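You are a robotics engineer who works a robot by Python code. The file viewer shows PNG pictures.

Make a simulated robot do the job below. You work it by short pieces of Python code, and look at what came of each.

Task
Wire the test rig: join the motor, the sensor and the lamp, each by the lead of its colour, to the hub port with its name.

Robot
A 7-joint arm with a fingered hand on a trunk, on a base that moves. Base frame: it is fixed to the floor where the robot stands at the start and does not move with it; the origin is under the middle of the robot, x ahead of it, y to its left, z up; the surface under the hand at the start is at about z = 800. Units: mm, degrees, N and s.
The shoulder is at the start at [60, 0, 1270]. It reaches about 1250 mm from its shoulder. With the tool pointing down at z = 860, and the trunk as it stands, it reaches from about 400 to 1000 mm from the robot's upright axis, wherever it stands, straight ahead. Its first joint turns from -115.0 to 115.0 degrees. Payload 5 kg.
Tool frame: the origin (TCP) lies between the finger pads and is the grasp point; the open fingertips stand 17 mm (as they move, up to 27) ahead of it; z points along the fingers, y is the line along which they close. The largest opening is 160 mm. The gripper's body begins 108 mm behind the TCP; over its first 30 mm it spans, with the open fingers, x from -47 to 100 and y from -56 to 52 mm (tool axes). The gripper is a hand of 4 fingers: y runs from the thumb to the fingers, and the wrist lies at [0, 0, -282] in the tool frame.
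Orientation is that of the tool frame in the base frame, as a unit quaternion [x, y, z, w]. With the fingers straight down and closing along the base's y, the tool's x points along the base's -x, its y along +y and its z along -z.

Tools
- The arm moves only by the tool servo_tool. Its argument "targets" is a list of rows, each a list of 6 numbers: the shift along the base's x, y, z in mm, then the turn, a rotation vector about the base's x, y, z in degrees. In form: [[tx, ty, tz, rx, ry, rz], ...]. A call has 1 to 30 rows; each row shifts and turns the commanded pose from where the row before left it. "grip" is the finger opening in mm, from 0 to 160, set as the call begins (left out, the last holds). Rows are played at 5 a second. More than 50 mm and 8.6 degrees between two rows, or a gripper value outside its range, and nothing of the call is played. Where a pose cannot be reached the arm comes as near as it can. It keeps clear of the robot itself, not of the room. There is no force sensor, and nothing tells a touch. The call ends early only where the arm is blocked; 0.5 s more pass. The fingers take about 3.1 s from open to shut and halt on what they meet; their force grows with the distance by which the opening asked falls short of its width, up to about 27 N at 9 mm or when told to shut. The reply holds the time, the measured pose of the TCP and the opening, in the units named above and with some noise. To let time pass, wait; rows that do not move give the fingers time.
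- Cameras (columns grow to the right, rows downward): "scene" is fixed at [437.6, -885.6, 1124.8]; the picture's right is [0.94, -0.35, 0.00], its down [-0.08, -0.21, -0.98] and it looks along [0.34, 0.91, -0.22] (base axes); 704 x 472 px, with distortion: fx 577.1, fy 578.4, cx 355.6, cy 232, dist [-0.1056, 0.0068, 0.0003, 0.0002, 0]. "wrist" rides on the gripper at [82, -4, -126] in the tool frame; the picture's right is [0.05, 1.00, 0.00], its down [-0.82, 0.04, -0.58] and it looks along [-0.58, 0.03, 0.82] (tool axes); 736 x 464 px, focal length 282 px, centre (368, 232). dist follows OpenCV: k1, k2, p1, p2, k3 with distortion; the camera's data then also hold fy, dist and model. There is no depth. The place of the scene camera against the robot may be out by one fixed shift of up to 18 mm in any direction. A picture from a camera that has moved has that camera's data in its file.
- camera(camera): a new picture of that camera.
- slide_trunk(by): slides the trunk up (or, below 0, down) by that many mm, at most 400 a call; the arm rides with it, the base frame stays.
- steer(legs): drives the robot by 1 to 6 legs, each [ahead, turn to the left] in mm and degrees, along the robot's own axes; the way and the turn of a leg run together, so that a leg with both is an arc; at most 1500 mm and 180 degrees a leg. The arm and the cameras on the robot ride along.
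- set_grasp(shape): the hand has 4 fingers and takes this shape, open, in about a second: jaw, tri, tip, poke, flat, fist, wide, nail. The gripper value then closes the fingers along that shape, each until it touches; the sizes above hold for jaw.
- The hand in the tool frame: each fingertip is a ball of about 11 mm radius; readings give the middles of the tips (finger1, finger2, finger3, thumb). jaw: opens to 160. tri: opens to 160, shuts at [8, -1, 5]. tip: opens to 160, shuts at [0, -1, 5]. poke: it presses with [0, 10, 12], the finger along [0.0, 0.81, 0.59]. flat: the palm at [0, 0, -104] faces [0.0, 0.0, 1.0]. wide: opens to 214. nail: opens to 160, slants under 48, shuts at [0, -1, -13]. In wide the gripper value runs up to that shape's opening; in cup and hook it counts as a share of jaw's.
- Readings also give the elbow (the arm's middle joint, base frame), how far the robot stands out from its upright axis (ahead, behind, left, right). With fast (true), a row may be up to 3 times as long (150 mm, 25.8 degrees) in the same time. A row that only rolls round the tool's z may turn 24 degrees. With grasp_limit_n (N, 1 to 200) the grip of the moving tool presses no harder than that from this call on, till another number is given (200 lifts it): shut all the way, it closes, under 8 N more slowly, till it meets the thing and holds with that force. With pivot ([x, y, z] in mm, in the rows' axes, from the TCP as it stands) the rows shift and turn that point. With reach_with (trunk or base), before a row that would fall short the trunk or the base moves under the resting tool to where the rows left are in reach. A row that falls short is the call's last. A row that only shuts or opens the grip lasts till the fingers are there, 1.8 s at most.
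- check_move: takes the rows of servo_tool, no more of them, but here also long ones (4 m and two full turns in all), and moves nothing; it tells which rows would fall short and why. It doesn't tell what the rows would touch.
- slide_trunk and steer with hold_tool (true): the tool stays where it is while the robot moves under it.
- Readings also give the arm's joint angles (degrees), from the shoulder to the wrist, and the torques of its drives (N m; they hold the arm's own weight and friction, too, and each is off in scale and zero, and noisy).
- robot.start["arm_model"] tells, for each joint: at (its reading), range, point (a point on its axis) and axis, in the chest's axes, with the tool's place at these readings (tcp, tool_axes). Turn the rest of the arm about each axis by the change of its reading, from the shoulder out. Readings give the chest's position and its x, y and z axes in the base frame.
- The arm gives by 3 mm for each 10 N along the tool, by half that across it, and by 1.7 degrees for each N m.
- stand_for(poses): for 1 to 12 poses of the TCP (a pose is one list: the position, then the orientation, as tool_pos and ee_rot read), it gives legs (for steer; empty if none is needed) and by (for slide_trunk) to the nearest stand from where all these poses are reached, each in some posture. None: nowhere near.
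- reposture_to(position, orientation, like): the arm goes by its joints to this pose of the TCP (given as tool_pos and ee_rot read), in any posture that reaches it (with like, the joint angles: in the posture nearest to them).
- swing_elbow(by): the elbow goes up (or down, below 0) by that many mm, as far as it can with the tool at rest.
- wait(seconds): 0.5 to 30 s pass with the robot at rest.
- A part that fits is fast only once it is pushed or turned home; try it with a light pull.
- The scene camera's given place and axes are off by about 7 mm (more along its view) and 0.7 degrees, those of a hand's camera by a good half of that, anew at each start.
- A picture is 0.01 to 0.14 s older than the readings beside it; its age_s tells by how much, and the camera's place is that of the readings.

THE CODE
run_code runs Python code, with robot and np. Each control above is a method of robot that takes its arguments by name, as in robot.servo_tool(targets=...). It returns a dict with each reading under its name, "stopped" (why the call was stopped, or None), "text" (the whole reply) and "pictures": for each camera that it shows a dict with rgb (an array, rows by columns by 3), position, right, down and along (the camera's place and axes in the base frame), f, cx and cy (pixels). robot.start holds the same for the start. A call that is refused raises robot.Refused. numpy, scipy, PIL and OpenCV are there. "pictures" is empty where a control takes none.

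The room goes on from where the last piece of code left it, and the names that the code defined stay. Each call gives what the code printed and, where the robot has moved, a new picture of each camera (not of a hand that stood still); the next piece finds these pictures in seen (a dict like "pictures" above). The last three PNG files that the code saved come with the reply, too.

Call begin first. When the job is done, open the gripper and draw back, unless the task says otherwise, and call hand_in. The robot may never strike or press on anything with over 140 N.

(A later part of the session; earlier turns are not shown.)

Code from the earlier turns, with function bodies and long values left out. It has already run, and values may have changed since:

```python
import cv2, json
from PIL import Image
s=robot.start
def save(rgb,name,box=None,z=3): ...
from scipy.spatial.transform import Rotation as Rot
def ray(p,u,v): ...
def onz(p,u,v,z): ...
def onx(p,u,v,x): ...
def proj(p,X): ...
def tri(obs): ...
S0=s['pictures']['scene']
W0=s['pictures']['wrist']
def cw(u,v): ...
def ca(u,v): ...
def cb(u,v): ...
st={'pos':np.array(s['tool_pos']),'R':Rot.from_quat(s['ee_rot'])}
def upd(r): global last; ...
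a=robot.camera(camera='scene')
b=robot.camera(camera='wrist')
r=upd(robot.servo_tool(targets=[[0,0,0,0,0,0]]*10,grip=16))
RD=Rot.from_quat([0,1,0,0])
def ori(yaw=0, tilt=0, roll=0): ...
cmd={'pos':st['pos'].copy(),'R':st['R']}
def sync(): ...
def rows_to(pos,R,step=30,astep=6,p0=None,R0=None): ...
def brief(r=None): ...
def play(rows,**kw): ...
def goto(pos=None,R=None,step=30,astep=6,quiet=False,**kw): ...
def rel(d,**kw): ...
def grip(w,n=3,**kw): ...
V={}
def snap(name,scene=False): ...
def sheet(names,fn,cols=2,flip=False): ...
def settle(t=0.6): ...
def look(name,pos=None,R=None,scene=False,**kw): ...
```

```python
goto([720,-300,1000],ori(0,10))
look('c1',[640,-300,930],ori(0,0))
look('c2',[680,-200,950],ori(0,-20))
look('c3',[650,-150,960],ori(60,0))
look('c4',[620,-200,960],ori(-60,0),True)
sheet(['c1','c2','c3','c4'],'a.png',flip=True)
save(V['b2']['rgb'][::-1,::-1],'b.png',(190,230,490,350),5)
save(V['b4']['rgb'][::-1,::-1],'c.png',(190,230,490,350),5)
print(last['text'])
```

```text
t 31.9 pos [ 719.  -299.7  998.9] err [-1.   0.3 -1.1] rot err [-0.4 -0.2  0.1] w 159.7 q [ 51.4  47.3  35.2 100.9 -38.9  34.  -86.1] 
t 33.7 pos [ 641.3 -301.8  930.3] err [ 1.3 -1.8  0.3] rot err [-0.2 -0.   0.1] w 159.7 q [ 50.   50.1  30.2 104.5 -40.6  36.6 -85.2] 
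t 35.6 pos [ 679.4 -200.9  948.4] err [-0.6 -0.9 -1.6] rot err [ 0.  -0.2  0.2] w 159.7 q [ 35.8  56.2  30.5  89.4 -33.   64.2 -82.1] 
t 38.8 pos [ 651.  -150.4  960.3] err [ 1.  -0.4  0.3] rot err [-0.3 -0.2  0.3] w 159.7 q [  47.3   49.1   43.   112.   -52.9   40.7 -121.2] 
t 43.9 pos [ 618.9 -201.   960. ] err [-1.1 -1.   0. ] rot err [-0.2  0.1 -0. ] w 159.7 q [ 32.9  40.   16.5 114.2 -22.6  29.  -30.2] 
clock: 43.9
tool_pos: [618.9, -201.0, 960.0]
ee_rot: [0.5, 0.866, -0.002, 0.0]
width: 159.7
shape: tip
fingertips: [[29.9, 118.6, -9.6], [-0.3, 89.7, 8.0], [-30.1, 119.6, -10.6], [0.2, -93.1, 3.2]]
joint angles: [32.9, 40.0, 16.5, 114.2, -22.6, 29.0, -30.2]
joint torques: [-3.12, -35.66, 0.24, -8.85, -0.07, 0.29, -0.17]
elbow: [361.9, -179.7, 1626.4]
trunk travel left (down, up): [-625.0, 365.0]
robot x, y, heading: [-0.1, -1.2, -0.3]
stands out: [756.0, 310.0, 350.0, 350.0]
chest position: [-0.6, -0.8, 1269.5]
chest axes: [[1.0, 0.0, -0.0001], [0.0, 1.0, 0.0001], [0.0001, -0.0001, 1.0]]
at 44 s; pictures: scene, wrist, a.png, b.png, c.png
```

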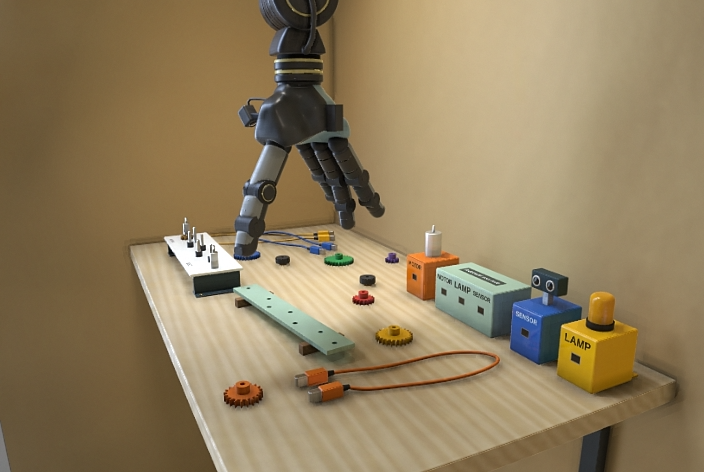

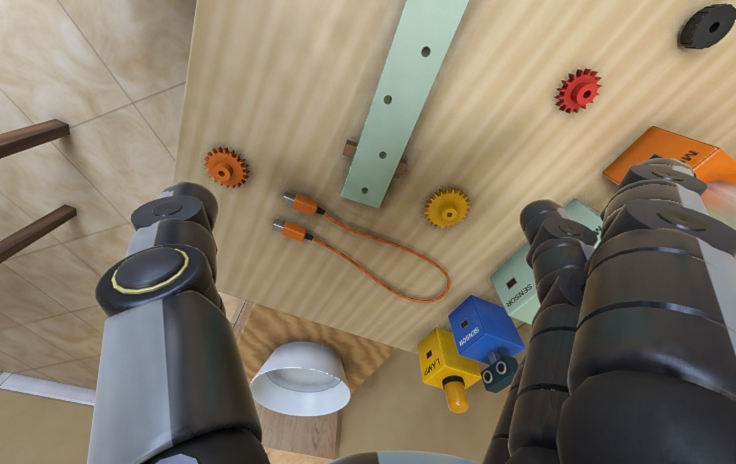

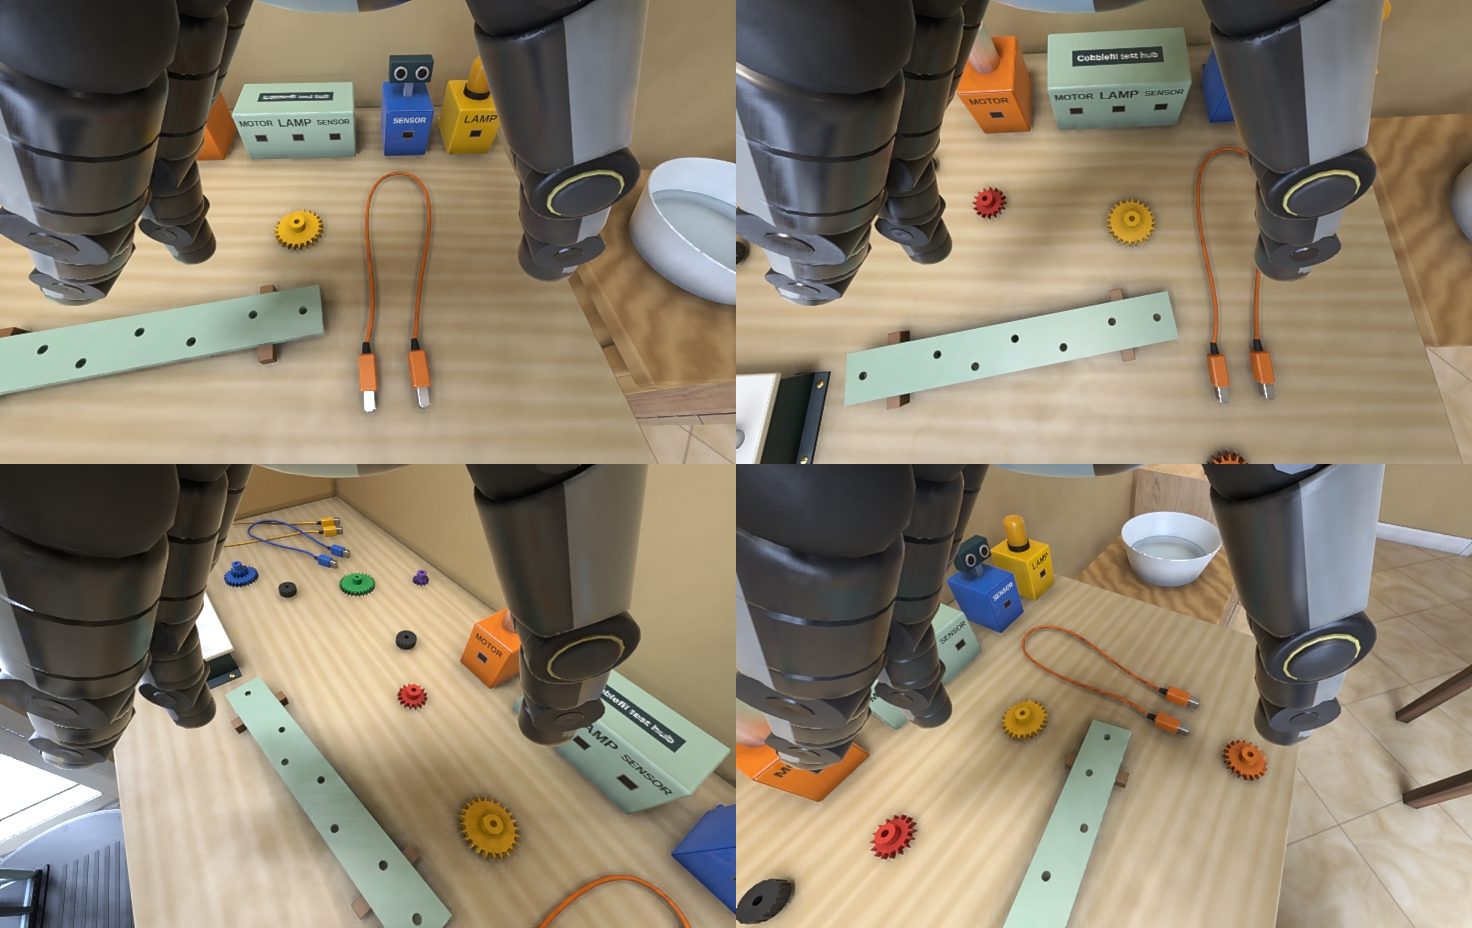

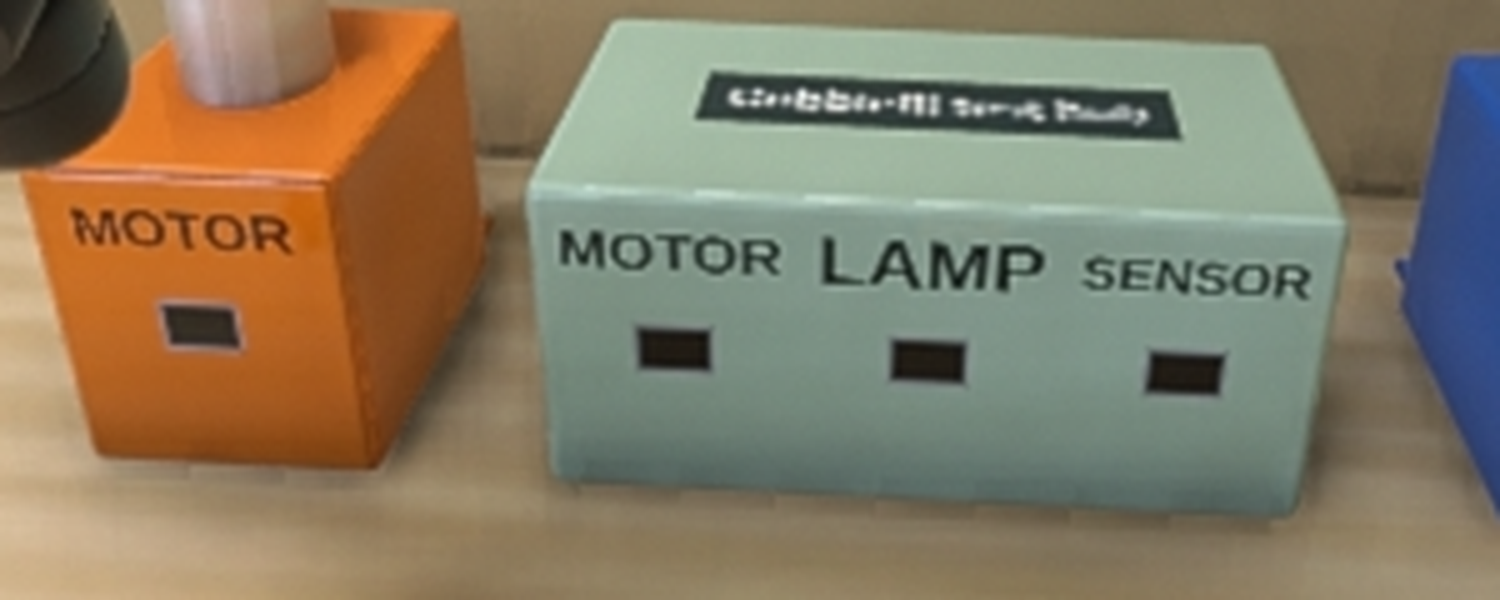

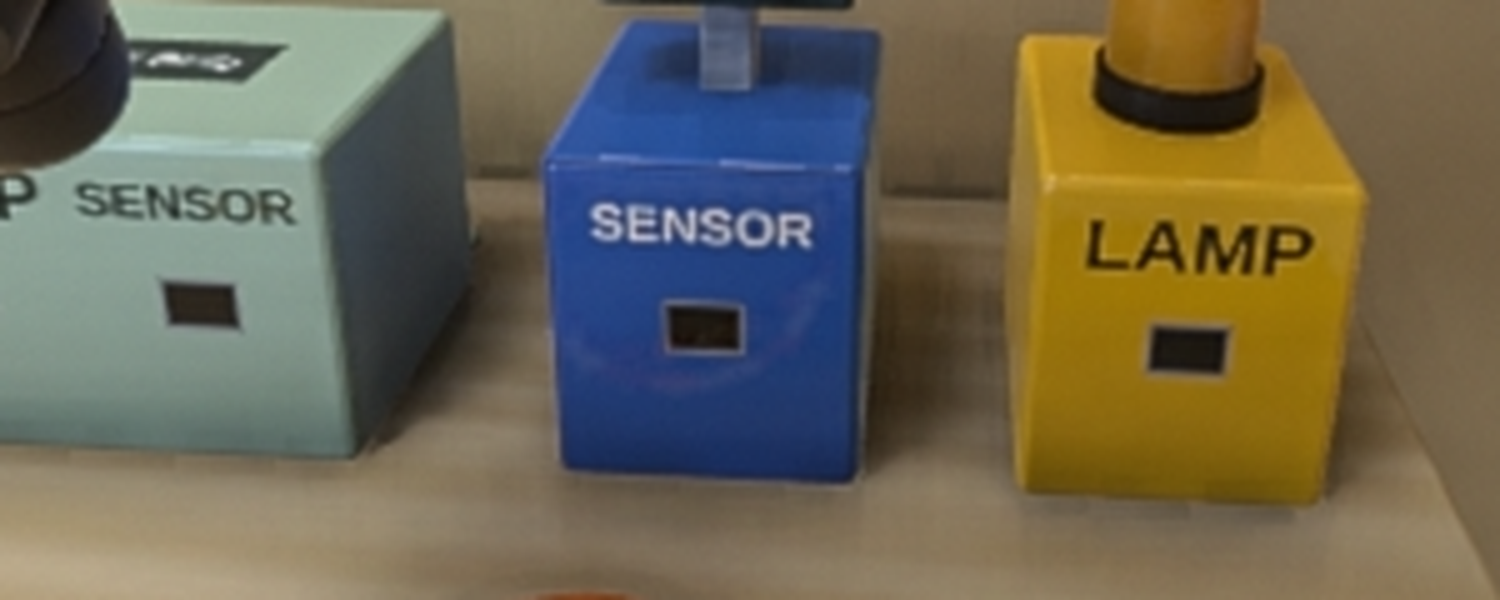

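```python
from scipy import ndimage as ndi
from scipy.optimize import least_squares
def camR(p): return np.stack([p['right'],p['down'],p['along']],1)
def ortho(M):
    U,_,Vt=np.linalg.svd(M);return U@Vt
# nominal mount
for n in ['w0','a1','b2','c3']:
    p=V[n]; print(n,np.round(p['tR'].inv().apply(p['position']-p['tp']),2),np.round(p['tR'].inv().as_matrix()@camR(p),4).tolist(),p['f'])
def fl(n,u,v,k=0): # from flipped sheet coordinates
    return (V[n],735-(u%736),463-(v%464))
P={}
hs=[((303,310),(1157,317)),((253,314),(1112,321)),((191,341),(1063,347)),((139,332),(1015,338)),((80,363),(975,366)),((42,349),(937,355))]
for i,(a,b) in enumerate(hs):
    P['h%d'%i]=tri([fl('c1',*a),fl('c2',*b)])[0]
P['h6']=tri([fl('c2',863,376),fl('c3',248,693)])[0]
P['hM']=tri([fl('b2',1060,300),fl('b3',460,768),fl('c2',1075,110)])[0]
P['hL']=tri([fl('b2',1111,302),fl('b3',514,771),fl('c2',1119,109)])[0]
P['hS']=tri([fl('b2',1163,304),fl('b3',569,773),fl('c2',1161,106)])[0]
P['M']=tri([fl('b2',966,295),fl('b3',360,764),fl('c2',994,115)])[0]
P['S']=tri([fl('b2',1267,309),fl('b4',1066,759),fl('c1',408,135)])[0]
P['L']=tri([fl('b2',1367,314),fl('b4',1163,764),fl('c1',476,133)])[0]
for k in P: print(k,P[k])
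def blob(p,uv,size_mm,dist):
    rad=size_mm*p['f']/dist
    H,Wd=p['rgb'].shape[:2]
    w=int(rad*1.0+7); u,v=int(round(uv[0])),int(round(uv[1]))
    if u-w<0 or v-w<0 or u+w>=Wd or v+w>=H: return None
    g=p['rgb'][v-w:v+w+1,u-w:u+w+1].astype(float).max(2)
    g=cv2.resize(g,None,fx=4,fy=4,interpolation=cv2.INTER_CUBIC)
    bg=np.median(g); 
    c=g.shape[0]//2; q=int(4*(rad*.4+4)); lo=np.percentile(g[c-q:c+q,c-q:c+q],3)
    if bg<90 or bg-lo<35: return None
    lab,n=ndi.label(g<(bg+lo)/2)
    best=None
    for i in range(1,n+1):
        m=lab==i
        if m[0].any() or m[-1].any() or m[:,0].any() or m[:,-1].any(): continue
        A=m.sum()/16
        if A<0.2*rad*rad or A>2*rad*rad: continue
        m=ndi.binary_fill_holes(m)
        cy,cx=ndi.center_of_mass(m); d=np.hypot(cx-c,cy-c)/4
        if best is None or d<best[0]: best=(d,(cx+.5)/4-.5+u-w,(cy+.5)/4-.5+v-w)
    if best and best[0]<7: return np.array(best[1:])
def gather(names):
    O=[]
    for n in names:
        p=V[n]
        for k,X in P.items():
            if (X-p['position'])@p['along']<30: continue
            b=blob(p,proj(p,X),6.5 if k[1:].isdigit() else 11,(X-p['position'])@p['along'])
            if b is not None: O.append((n,k,b))
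    return O
names=[n for n in V if not n.startswith('s_')]
O=gather(names)
for n in names: print(n,[(k,np.round(b-proj(V[n],P[k]),1).tolist()) for m,k,b in O if m==n])
```

```text
w0 [  82.1   -4.2 -125.6] [[0.055, -0.8147, -0.5771], [0.9985, 0.046, 0.0302], [0.0019, -0.578, 0.8161]] 282.4
a1 [  81.3   -3.9 -126.8] [[0.0538, -0.8155, -0.5762], [0.9986, 0.0437, 0.0314], [-0.0005, -0.5771, 0.8166]] 282.4
b2 [  79.8   -3.2 -127.2] [[0.0507, -0.8153, -0.5769], [0.9987, 0.0416, 0.029], [0.0004, -0.5776, 0.8163]] 282.4
c3 [  81.6   -4.  -126. ] [[0.0505, -0.8155, -0.5765], [0.9987, 0.0412, 0.0294], [-0.0002, -0.5772, 0.8166]] 282.4
h0 [ 640.3 -248.3  825.2]
h1 [ 634.7 -207.2  824.6]
h2 [ 610.4 -164.3  824.4]
h3 [ 615.3 -119.3  823.3]
h4 [590.2 -86.8 823.6]
h5 [597.8 -51.2 824.1]
h6 [574.5  22.  807.2]
hM [ 851.  -159.6  833.7]
hL [ 855.6 -206.4  833.2]
hS [ 860.6 -252.8  833.6]
M [842.2 -72.6 833.6]
S [ 861.2 -340.5  838. ]
L [ 869.2 -425.2  838.2]
w0 [('h0', [0.2, -1.6]), ('h1', [0.2, -1.8]), ('h2', [-0.3, -1.5]), ('h3', [-0.5, -1.4]), ('h4', [-1.0, -1.4]), ('h5', [-1.1, -1.4]), ('h6', [-0.3, 3.4]), ('hM', [1.2, -0.6]), ('hL', [2.0, -0.3]), ('hS', [2.5, -0.7]), ('M', [0.5, -0.5]), ('S', [0.6, 0.8]), ('L', [0.6, 0.9])]
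a1 [('h0', [-0.4, -0.9]), ('h1', [-0.7, -1.1]), ('h2', [-1.3, -0.7]), ('h3', [-1.8, -0.5]), ('h4', [-2.2, -0.4]), ('h5', [-2.1, -0.4]), ('h6', [-6.0, 3.9]), ('hM', [-0.8, -0.2]), ('hL', [-0.1, -0.0]), ('hS', [0.4, -0.4]), ('M', [-1.4, 0.1]), ('S', [0.2, 1.3])]
a2 [('h0', [-1.1, -1.3]), ('h1', [-1.7, -1.5]), ('h2', [-2.3, -1.3]), ('h3', [-3.2, -1.2]), ('h4', [-3.5, -1.2]), ('h5', [-3.0, -0.9]), ('hM', [-2.9, -0.6]), ('M', [-3.5, -0.2]), ('L', [0.1, 0.8])]
a3 [('h2', [-5.3, 0.2]), ('h3', [-6.4, 0.3]), ('h5', [-5.6, 0.6]), ('hM', [-6.5, 0.8]), ('hL', [-6.1, 0.9]), ('hS', [-5.7, 0.4])]
b1 [('hM', [0.6, -1.5]), ('hL', [1.4, -1.2]), ('hS', [1.7, -1.8]), ('M', [0.3, -1.1]), ('S', [-0.0, 2.2]), ('L', [-2.4, 2.4])]
b2 [('hM', [0.6, -1.9]), ('hL', [1.2, -1.4]), ('hS', [1.3, -2.2]), ('M', [0.3, -1.4]), ('S', [-0.1, -0.7]), ('L', [-0.5, -0.8])]
b3 [('hM', [-3.2, -1.8]), ('hL', [-2.7, -1.3]), ('hS', [-2.9, -1.8]), ('M', [-3.0, -1.7]), ('S', [1.0, -0.7])]
b4 [('hM', [5.4, -2.3]), ('hL', [6.5, -1.7]), ('S', [-0.1, -2.0]), ('L', [-0.1, -2.0])]
c1 [('h0', [1.4, -1.0]), ('h1', [1.3, -1.1]), ('h2', [0.9, -0.7]), ('h3', [1.1, -0.4]), ('h4', [0.6, -0.4]), ('h5', [0.1, -0.2]), ('hM', [2.5, 1.2]), ('hL', [3.3, 1.5]), ('hS', [3.7, 1.0]), ('S', [0.9, 2.0]), ('L', [0.8, 2.0])]
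c2 [('h0', [-0.1, 0.7]), ('h1', [-0.1, 0.4]), ('h2', [-0.3, 0.4]), ('h3', [-0.1, 0.4]), ('h4', [-0.1, 0.4]), ('h5', [0.1, 0.8]), ('h6', [3.9, -1.0]), ('hM', [0.8, 3.0]), ('hL', [1.2, 3.2]), ('hS', [1.3, 2.6]), ('M', [1.2, 3.4])]
c3 [('h2', [-2.5, -6.5]), ('h3', [-2.4, -5.5]), ('h4', [-2.1, -5.3]), ('h5', [-2.2, -4.7]), ('h6', [-1.0, -1.1]), ('hL', [-4.3, -2.0]), ('hS', [-3.8, -2.4]), ('M', [-3.9, -1.8])]
c4 [('h0', [5.6, -0.7]), ('h1', [5.7, -0.4]), ('h2', [6.2, 0.7]), ('h3', [6.4, 1.7]), ('hS', [5.5, -0.2]), ('S', [6.2, 0.5]), ('L', [5.4, 0.4])]
at 44 s; pictures: none, as the robot has not moved
```

```python
Tn=np.array([82,-4,-126.]); Rn=ortho(np.mean([V[n]['tR'].inv().as_matrix()@camR(V[n]) for n in names],0))
print(np.mean([V[n]['tR'].inv().apply(V[n]['position']-V[n]['tp']) for n in names],0),np.std([V[n]['tR'].inv().apply(V[n]['position']-V[n]['tp']) for n in names],0))
def corr(p,c,src='cam',dp=None):
    if src=='cam': o=np.array(p['position'],float);Rc=ortho(camR(p))
    else: o=p['tp']+p['tR'].apply(Tn);Rc=p['tR'].as_matrix()@Rn
    o=o+Rc@c[:3]; Rc=Rc@Rot.from_rotvec(np.radians(c[3:6])).as_matrix()
    if dp is not None:
        o=o+dp[:3]; Rc=Rot.from_rotvec(np.radians(dp[3:6])).as_matrix()@Rc
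    q=dict(p);q.update(position=o,right=Rc[:,0],down=Rc[:,1],along=Rc[:,2],f=282.4*(1+c[6]/100),cx=368+c[8],cy=232+c[9],dist=[c[7]/100,0,0,0,0])
    return q
def BA(O,free,src='cam',perview=None,verbose=True):
    keys=sorted({k for _,k,_ in O}); vs=sorted({n for n,_,_ in O})
    def un(x):
        c=np.zeros(10);c[free]=x[:len(free)]
        X=x[len(free):len(free)+3*len(keys)].reshape(-1,3)
        D=x[len(free)+3*len(keys):].reshape(-1,6) if perview else np.zeros((len(vs),6))
        return c,X,D
    idx={n:([keys.index(k) for m,k,_ in O if m==n],np.array([b for m,k,b in O if m==n])) for n in vs}
    def res(x):
        c,X,D=un(x);r=[]
        for j,n in enumerate(vs):
            q=corr(V[n],c,src,D[j]);r.append((proj(q,X[idx[n][0]])-idx[n][1]).ravel()/0.3)
        if perview: r.append((D/np.array([perview[0]]*3+[perview[1]]*3)).ravel())
        return np.concatenate(r)
    x0=np.r_[np.zeros(len(free)),np.array([P[k] for k in keys]).ravel(),np.zeros(6*len(vs) if perview else 0)]
    o=least_squares(res,x0,loss='soft_l1',f_scale=2)
    c,X,D=un(o.x);r=res(o.x)[:2*len(O)]*.3
    sd=np.sqrt(np.diag(np.linalg.pinv(o.jac.T@o.jac)))
    print(src,'c',np.round(c,2).tolist(),'sd',np.round(sd[:len(free)],2).tolist(),'rms',round(r.std(),3))
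    return c,dict(zip(keys,X)),dict(zip(vs,D))
for src in ['cam','tool']:
    for free in [list(range(6)),list(range(7)),list(range(8)),list(range(10))]:
        c,X,D=BA(O,free,src)
c,X,D=BA(O,list(range(8)),'cam',(1,.15))
for k in X: print(k,X[k])
for k in D: print(k,np.round(D[k],2).tolist())
```

```text
[  81.4   -3.7 -127.1] [1.1 0.9 0.9]
cam c [-3.88, -0.01, 6.68, -0.33, 0.17, 0.2, 0.0, 0.0, 0.0, 0.0] sd [0.18, 0.25, 0.16, 0.03, 0.02, 0.02] rms 0.431
cam c [-3.72, -0.1, 5.2, -0.34, 0.14, 0.21, 0.53, 0.0, 0.0, 0.0] sd [0.19, 0.25, 0.43, 0.03, 0.02, 0.02, 0.14] rms 0.414
cam c [-3.71, -0.08, 5.15, -0.33, 0.13, 0.21, 0.53, 0.02, 0.0, 0.0] sd [0.19, 0.26, 0.46, 0.03, 0.03, 0.02, 0.14, 0.06] rms 0.415
cam c [-3.84, -0.73, 6.21, 0.12, 0.13, 0.22, 0.31, 0.09, -0.3, -2.92] sd [0.23, 0.26, 0.46, 0.08, 0.03, 0.02, 0.14, 0.06, 0.23, 0.47] rms 0.39
tool c [-1.68, 0.92, 7.05, -0.01, -0.09, 0.1, 0.0, 0.0, 0.0, 0.0] sd [0.2, 0.26, 0.17, 0.03, 0.03, 0.02] rms 0.528
tool c [-1.43, 0.86, 4.86, -0.02, -0.14, 0.11, 0.8, 0.0, 0.0, 0.0] sd [0.2, 0.26, 0.42, 0.03, 0.02, 0.02, 0.14] rms 0.513
tool c [-1.39, 0.89, 4.73, -0.01, -0.15, 0.11, 0.81, 0.07, 0.0, 0.0] sd [0.2, 0.26, 0.43, 0.03, 0.03, 0.02, 0.14, 0.07] rms 0.51
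tool c [-1.53, 0.89, 4.55, -0.04, -0.17, 0.11, 0.86, 0.07, -0.23, 0.19] sd [0.24, 0.28, 0.48, 0.08, 0.03, 0.02, 0.15, 0.07, 0.24, 0.48] rms 0.511
cam c [-3.12, 1.73, 6.57, -0.15, 0.05, 0.14, -0.07, -0.05, 0.0, 0.0] sd [0.88, 1.21, 1.52, 0.16, 0.1, 0.12, 0.42, 0.12] rms 0.084
L [ 875.2 -426.5  837.3]
M [843.  -78.6 837.1]
S [ 867.6 -341.8  837. ]
h0 [ 644.8 -250.3  822.8]
h1 [ 639.  -209.7  822.8]
h2 [ 615.3 -167.7  822.9]
h3 [ 620.2 -123.7  822.8]
h4 [595.6 -91.8 822.8]
h5 [603.4 -56.3 822.8]
h6 [583.    5.8 822.8]
hL [ 855.1 -207.7  837. ]
hM [ 850.9 -163.   837.1]
hS [ 859.3 -252.4  837.1]
a1 [-0.08, 0.19, 0.23, 0.0, -0.02, 0.02]
a2 [0.4, 0.14, 0.18, -0.08, -0.08, -0.0]
a3 [-0.26, 0.37, -0.15, 0.06, 0.04, 0.04]
b1 [0.11, -0.85, -0.84, 0.11, 0.05, 0.03]
b2 [0.07, 0.22, -0.09, -0.03, -0.0, 0.01]
b3 [0.09, -0.46, 0.23, 0.06, -0.02, -0.06]
b4 [-0.17, 0.48, 0.37, 0.05, -0.02, 0.02]
c1 [-0.16, 0.05, -0.03, -0.04, -0.05, 0.01]
c2 [0.15, -0.09, -0.92, -0.01, 0.11, 0.04]
c3 [-0.19, -0.72, 0.27, -0.1, -0.05, 0.04]
c4 [-0.43, 0.28, 0.44, -0.02, 0.0, -0.02]
w0 [0.48, 0.3, 0.17, 0.03, -0.04, -0.07]
at 44 s; pictures: none, as the robot has not moved
```

```python
C,X,D=BA(O,list(range(6)),'cam',(.7,.12)); P.update(X)
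for k in X: print(k,X[k])
def W(n):
    return corr(V[n],C,'cam',D.get(n))
# scene calibration
sc=[V[n]['rgb'].astype(float) for n in V if n.startswith('s_') and n in('s_a3','s_c4')]+[S0['rgb'].astype(float)]
Sm=dict(S0);Sm['rgb']=np.mean(sc,0).astype(np.uint8)
init={'L':ca(782,633),'S':ca(579,529),'hS':ca(403,441),'hL':ca(326,402),'hM':ca(255,367),'M':ca(138,307),'h0':cb(777,610),'h1':cb(722,567),'h2':cb(620,532),'h3':cb(601,487),'h4':cb(516,467),'h5':cb(516,435),'h6':cb(433,392)}
SO={}
for k,(p,u,v) in init.items():
    b=blob(Sm,(u,v),4.2 if k[1:].isdigit() else 9,(P[k]-S0['position'])@S0['along'])
    print(k,np.round([u,v],1),b,proj(S0,P[k]))
    SO[k]=b if b is not None else np.array([u,v])
def scorr(p,x):
    Rc=ortho(camR(S0))@Rot.from_rotvec(np.radians(x[3:6])).as_matrix()
    q=dict(p);q.update(position=S0['position']+x[:3],right=Rc[:,0],down=Rc[:,1],along=Rc[:,2]);return q
o=least_squares(lambda x:np.r_[np.concatenate([proj(scorr(S0,x),P[k])-SO[k] for k in SO])/.2,x[:3]/15,x[3:]/1],np.zeros(6))
SC=o.x;print(SC,np.round(o.fun[:-6]*.2,2).tolist())
def Sx(n): return scorr(V['s_'+n],SC)
Sm=scorr(Sm,SC)
save(Sm['rgb'],'a.png',(285,355,365,410),14)
save(V['c1']['rgb'],'b.png',(290,40,390,130),10)
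save(V['c4']['rgb'],'c.png',(260,180,340,250),14)
```

```text
cam c [-3.13, 1.72, 6.36, -0.15, 0.05, 0.15, 0.0, 0.0, 0.0, 0.0] sd [0.67, 0.88, 0.88, 0.13, 0.08, 0.1] rms 0.093
L [ 875.3 -426.5  837.1]
M [843.  -78.6 837.1]
S [ 867.6 -341.9  836.9]
h0 [ 644.8 -250.2  822.8]
h1 [ 639.  -209.7  822.8]
h2 [ 615.3 -167.7  822.9]
h3 [ 620.2 -123.7  822.9]
h4 [595.7 -91.8 822.9]
h5 [603.4 -56.3 822.8]
h6 [583.1   5.8 822.8]
hL [ 855.1 -207.7  837. ]
hM [ 850.9 -163.   837.1]
hS [ 859.3 -252.4  837. ]
L [575.  357.8] [575.1 358. ] [576.5 367.7]
S [524.2 331.8] [524.5 332.4] [525.1 341. ]
hS [480.2 309.8] [480.3 310. ] [480.3 317.6]
hL [461. 300.] [461.  300.4] [461.  307.4]
hM [443.2 291.2] [443.4 291.3] [443.2 298.1]
M [414.  276.2] [414.  276.4] [413.7 282.7]
h0 [333.8 342. ] [334.1 342.5] [331.4 350.1]
h1 [320.  331.2] [320.1 331.4] [317.5 338.6]
h2 [294.5 322.5] [294.6 322.6] [291.8 329.4]
h3 [289.8 311.2] [289.8 311.6] [287.4 317.9]
h4 [268.5 306.2] [268.6 306.5] [265.9 312.6]
h5 [268.5 298.2] [268.4 298.4] [266.  304.2]
h6 [247.8 287.5] [247.9 287.8] [245.6 293.4]
[-8.9 -9.1 -0.6 -0.3  0.2  0.3] [0.02, -0.04, 0.06, 0.08, -0.06, 0.0, -0.03, -0.05, -0.04, 0.0, 0.02, 0.01, -0.02, 0.02, -0.04, 0.03, -0.02, 0.03, 0.16, -0.06, -0.1, -0.04, -0.01, -0.1, 0.04, 0.11]
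at 44 s; pictures: a.png, b.png, c.png
```

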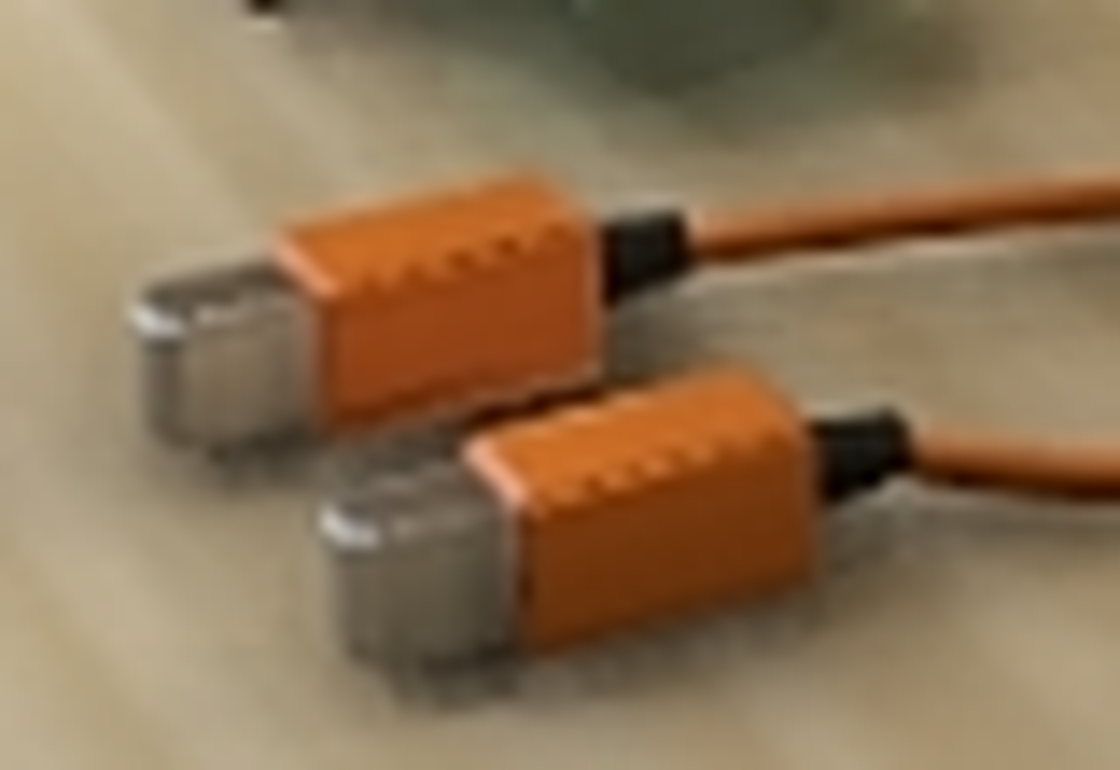

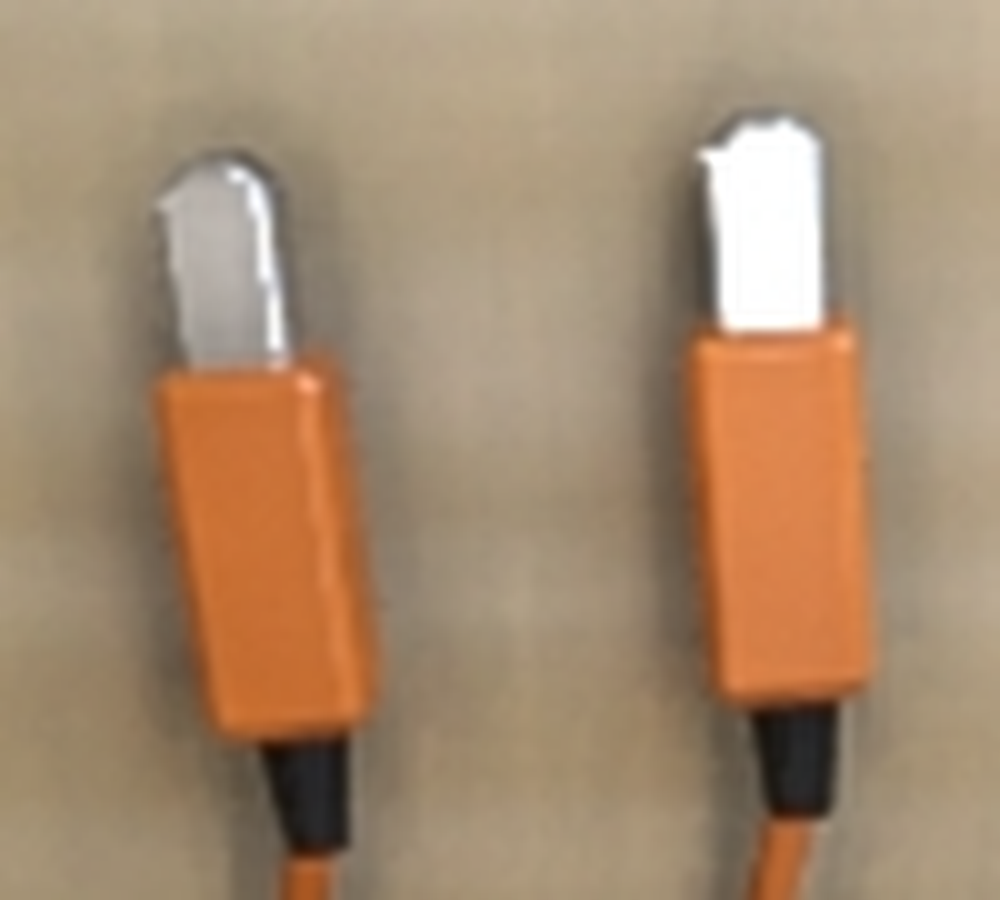

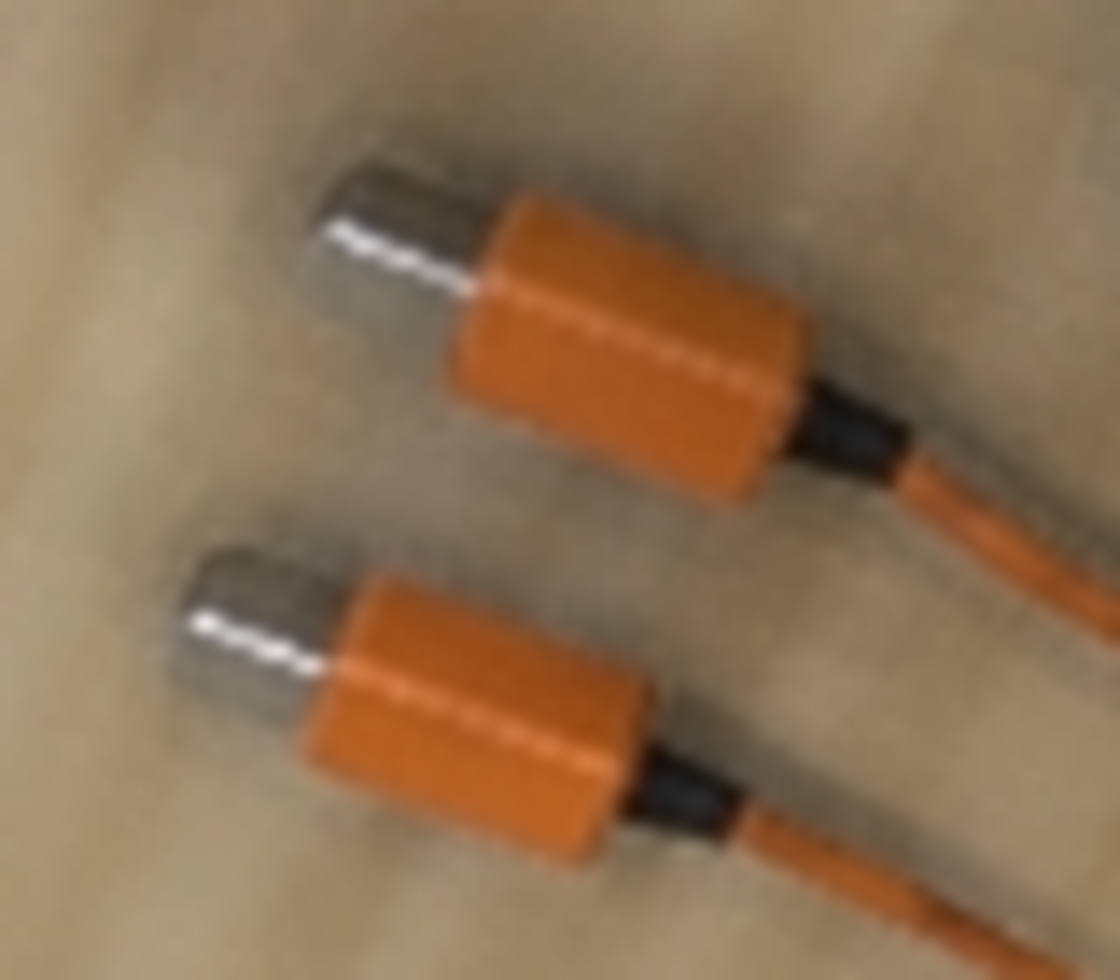

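```python
def z_(p,box,z):
    return lambda u,v:(p,box[0]+u/z-.5,box[1]+v/z-.5)
fa=z_(Sm,(285,355),14);fb=z_(W('c1'),(290,40),10);fc=z_(W('c4'),(260,180),14)
# plug near y=-306
A=[tri(o) for o in [[fa(322,296),fb(695,335)],[fa(595,228),fb(722,700)],[fa(272,238),fb(855,332),fc(482,283)],[fa(535,170),fb(870,692),fc(782,395)],[fa(692,240),fb(797,818),fc(903,462)]]]
for a in A: print(*a)
A=[tri(o) for o in [[fa(522,510),fb(157,378)],[fa(808,425),fb(215,742)],[fa(462,445),fb(310,378),fc(335,665)],[fa(745,365),fb(358,735),fc(620,768)],[fa(912,448),fb(310,853),fc(735,820)]]]
for a in A: print(*a)
# table height from the box feet
f2=lambda n,u,v:(W(n),735-(190+u/5-.5),463-(230+v/5-.5))
def cs(u,v): return (Sm,380+u/4-.5,200+v/4-.5)
print(tri([f2('b4',1322,506),cs(852,773)]),tri([f2('b4',857,484),cs(638,657)]),tri([f2('b4',355,458),cs(445,549),f2('b2',1294,518)]))
print(tri([f2('b4',1364,190),cs(866,566)]),tri([f2('b2',1343,220),cs(455,380)]))
nrm=np.array([P['L'][1]-P['M'][1],-(P['L'][0]-P['M'][0]),0]);nrm/=-np.linalg.norm(nrm);print('inward',nrm.tolist(),np.degrees(np.arctan2(nrm[1],nrm[0])),[(k,round(P[k]@nrm,2)) for k in ['L','S','hS','hL','hM','M']])
lat=np.cross([0,0,1],nrm)
def rect(p,X0,e1,e2,half=(15,15),ppm=20):
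    a=(np.arange(2*half[0]*ppm)+.5)/ppm-half[0];b=(np.arange(2*half[1]*ppm)+.5)/ppm-half[1]
    G=X0+a[None,:,None]*np.array(e1)+b[:,None,None]*np.array(e2)
    uv=proj(p,G.reshape(-1,3)).reshape(len(b),len(a),2).astype(np.float32)
    return cv2.remap(p['rgb'],uv[...,0],uv[...,1],cv2.INTER_CUBIC)
ims=[rect(W(n),P[k],-lat,[0,0,-1],(10,10)) for n,k in [('b2','hM'),('b2','hL'),('b2','hS'),('b3','M'),('b4','S'),('b4','L')]]
Image.fromarray(np.vstack([np.hstack(ims[:3]),np.hstack(ims[3:])])).save('a.png')
```

```text
[ 590.7 -313.7  816.7] [0.2, 0.2]
[ 615.4 -310.6  817. ] [0.0, 0.0]
[ 589.7 -302.6  817.2] [0.3, 0.6, 0.5]
[ 613.7 -299.3  817.5] [0.1, 0.5, 0.5]
[ 625.6 -304.1  810.8] [0.5, 0.1, 0.5]
[ 595.5 -353.3  816.6] [0.1, 0.1]
[ 620.3 -350.3  817.8] [0.3, 0.3]
[ 594.4 -342.1  817. ] [0.4, 0.5, 0.2]
[ 618.8 -338.9  817.6] [0.1, 0.7, 0.6]
[ 630.5 -344.2  810.4] [0.4, 0.2, 0.6]
(array([ 880. , -454.1,  805. ]), [0.7, 0.7]) (array([ 871.6, -369.4,  804.9]), [0.5, 0.5]) (array([ 862.5, -276.2,  805.2]), [0.3, 0.8, 0.6])
(array([ 878.3, -452.5,  868.5]), [0.6, 0.6]) (array([ 863.9, -275.3,  867.4]), [0.9, 0.9])
inward [0.9957268958046455, 0.09234689475691517, -0.0] 5.298636681779175 [('L', np.float64(832.17)), ('S', np.float64(832.36)), ('hS', np.float64(832.28)), ('hL', np.float64(832.27)), ('hM', np.float64(832.18)), ('M', np.float64(832.17))]
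at 44 s; pictures: a.png
```

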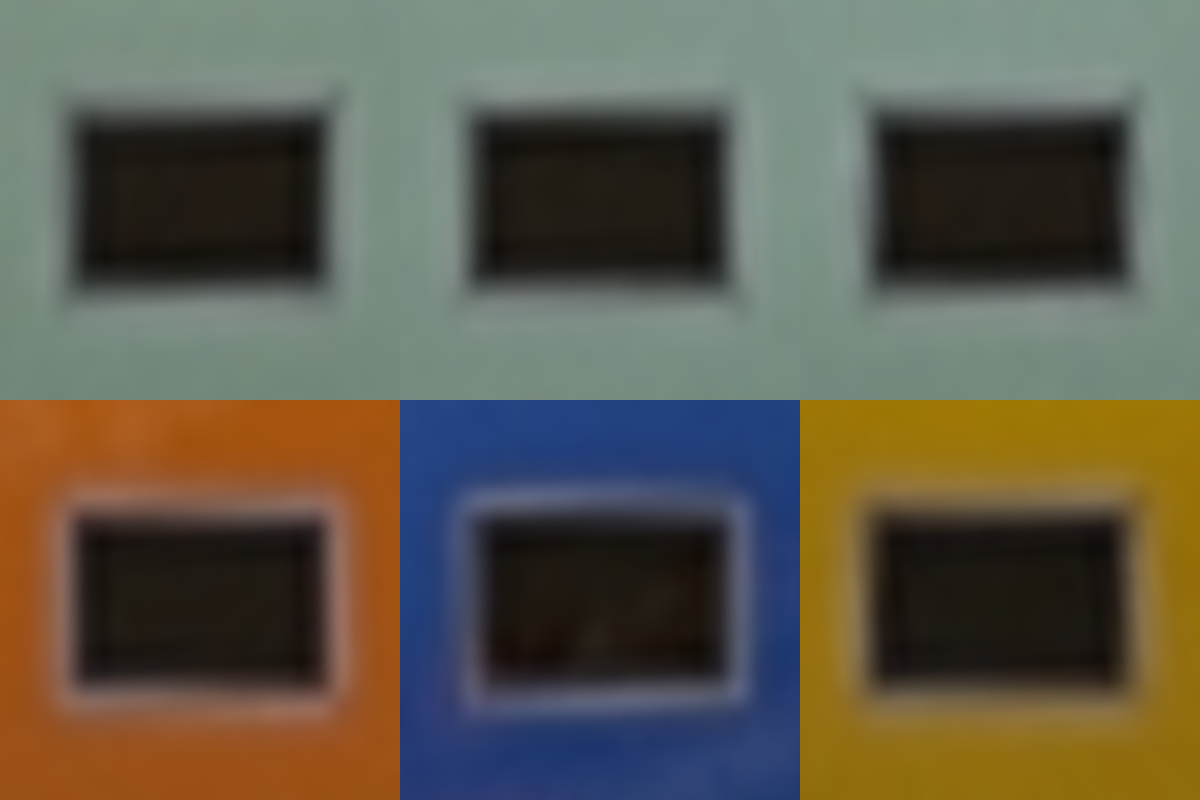

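```python
goto([640,-340,960],ori(0,10))
look('d1',[640,-335,862],ori(0,35))
goto([640,-335,900],ori(0,10))
look('d2',[650,-335,862],ori(0,0))
def crop(p,X,half=40,z=8,flip=True):
    u,v=proj(p,X);u=int(round(u));v=int(round(v))
    im=Image.fromarray(p['rgb']).crop((u-half,v-half,u+half,v+half)).resize((2*half*z,2*half*z),Image.BICUBIC)
    a=np.array(im); return a[::-1,::-1] if flip else a
Image.fromarray(np.hstack([crop(W(n),[598,-327,810],80,5) for n in ['d1','d2']])).save('a.png')
goto([660,-300,1020],ori(0,0))
goto([720,250,1020],ori(0,0),step=45)
look('d3',[800,300,930],ori(0,-10),True)
save(V['d3']['rgb'][::-1,::-1],'b.png',(150,120,520,440),3.5)
```

```text
t 46.6 pos [ 639.3 -339.7  958.8] err [-0.7  0.3 -1.2] rot err [-0.2 -0.1 -0. ] w 159.7 q [ 57.8  46.8  32.9 108.8 -42.1  26.8 -88.2] 
t 48.8 pos [ 639.1 -333.7  861.2] err [-0.9  1.3 -0.8] rot err [-0.1 -0.   0.1] w 159.7 q [ 44.8  52.6   7.1 118.8 -43.8 -24.6 -86.9] 
t 50.2 pos [ 638.5 -335.6  899.1] err [-1.5 -0.6 -0.9] rot err [-0.5 -0.2  0.2] w 159.7 q [ 54.4  51.5  28.6 108.4 -48.3  21.9 -82.7] 
t 51.8 pos [ 650.2 -335.1  862. ] err [ 0.2 -0.1  0. ] rot err [-0.3 -0.2  0.3] w 159.7 q [ 50.4  57.9  28.5  99.2 -45.4  34.8 -84.9] 
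t 53.4 pos [ 659.8 -300.9 1018.2] err [-0.2 -0.9 -1.8] rot err [-0.3 -0.2  0.3] w 159.7 q [ 53.7  45.1  37.4 102.4 -37.6  45.2 -87.4] 
t 56.5 pos [ 720.1  246.  1021.2] err [ 0.1 -4.   1.2] rot err [-0.5 -0.1  0.1] w 159.7 q [  4.8  47.6  36.8  96.2 -36.7  48.9 -42.2] 
t 58.6 pos [798.7 299.5 928.5] err [-1.3 -0.5 -1.5] rot err [-0.3 -0.   0.3] w 159.7 q [ -2.5  67.2  35.9  67.9 -33.   64.6 -50.9]
at 59 s; pictures: scene, wrist, a.png, b.png
```

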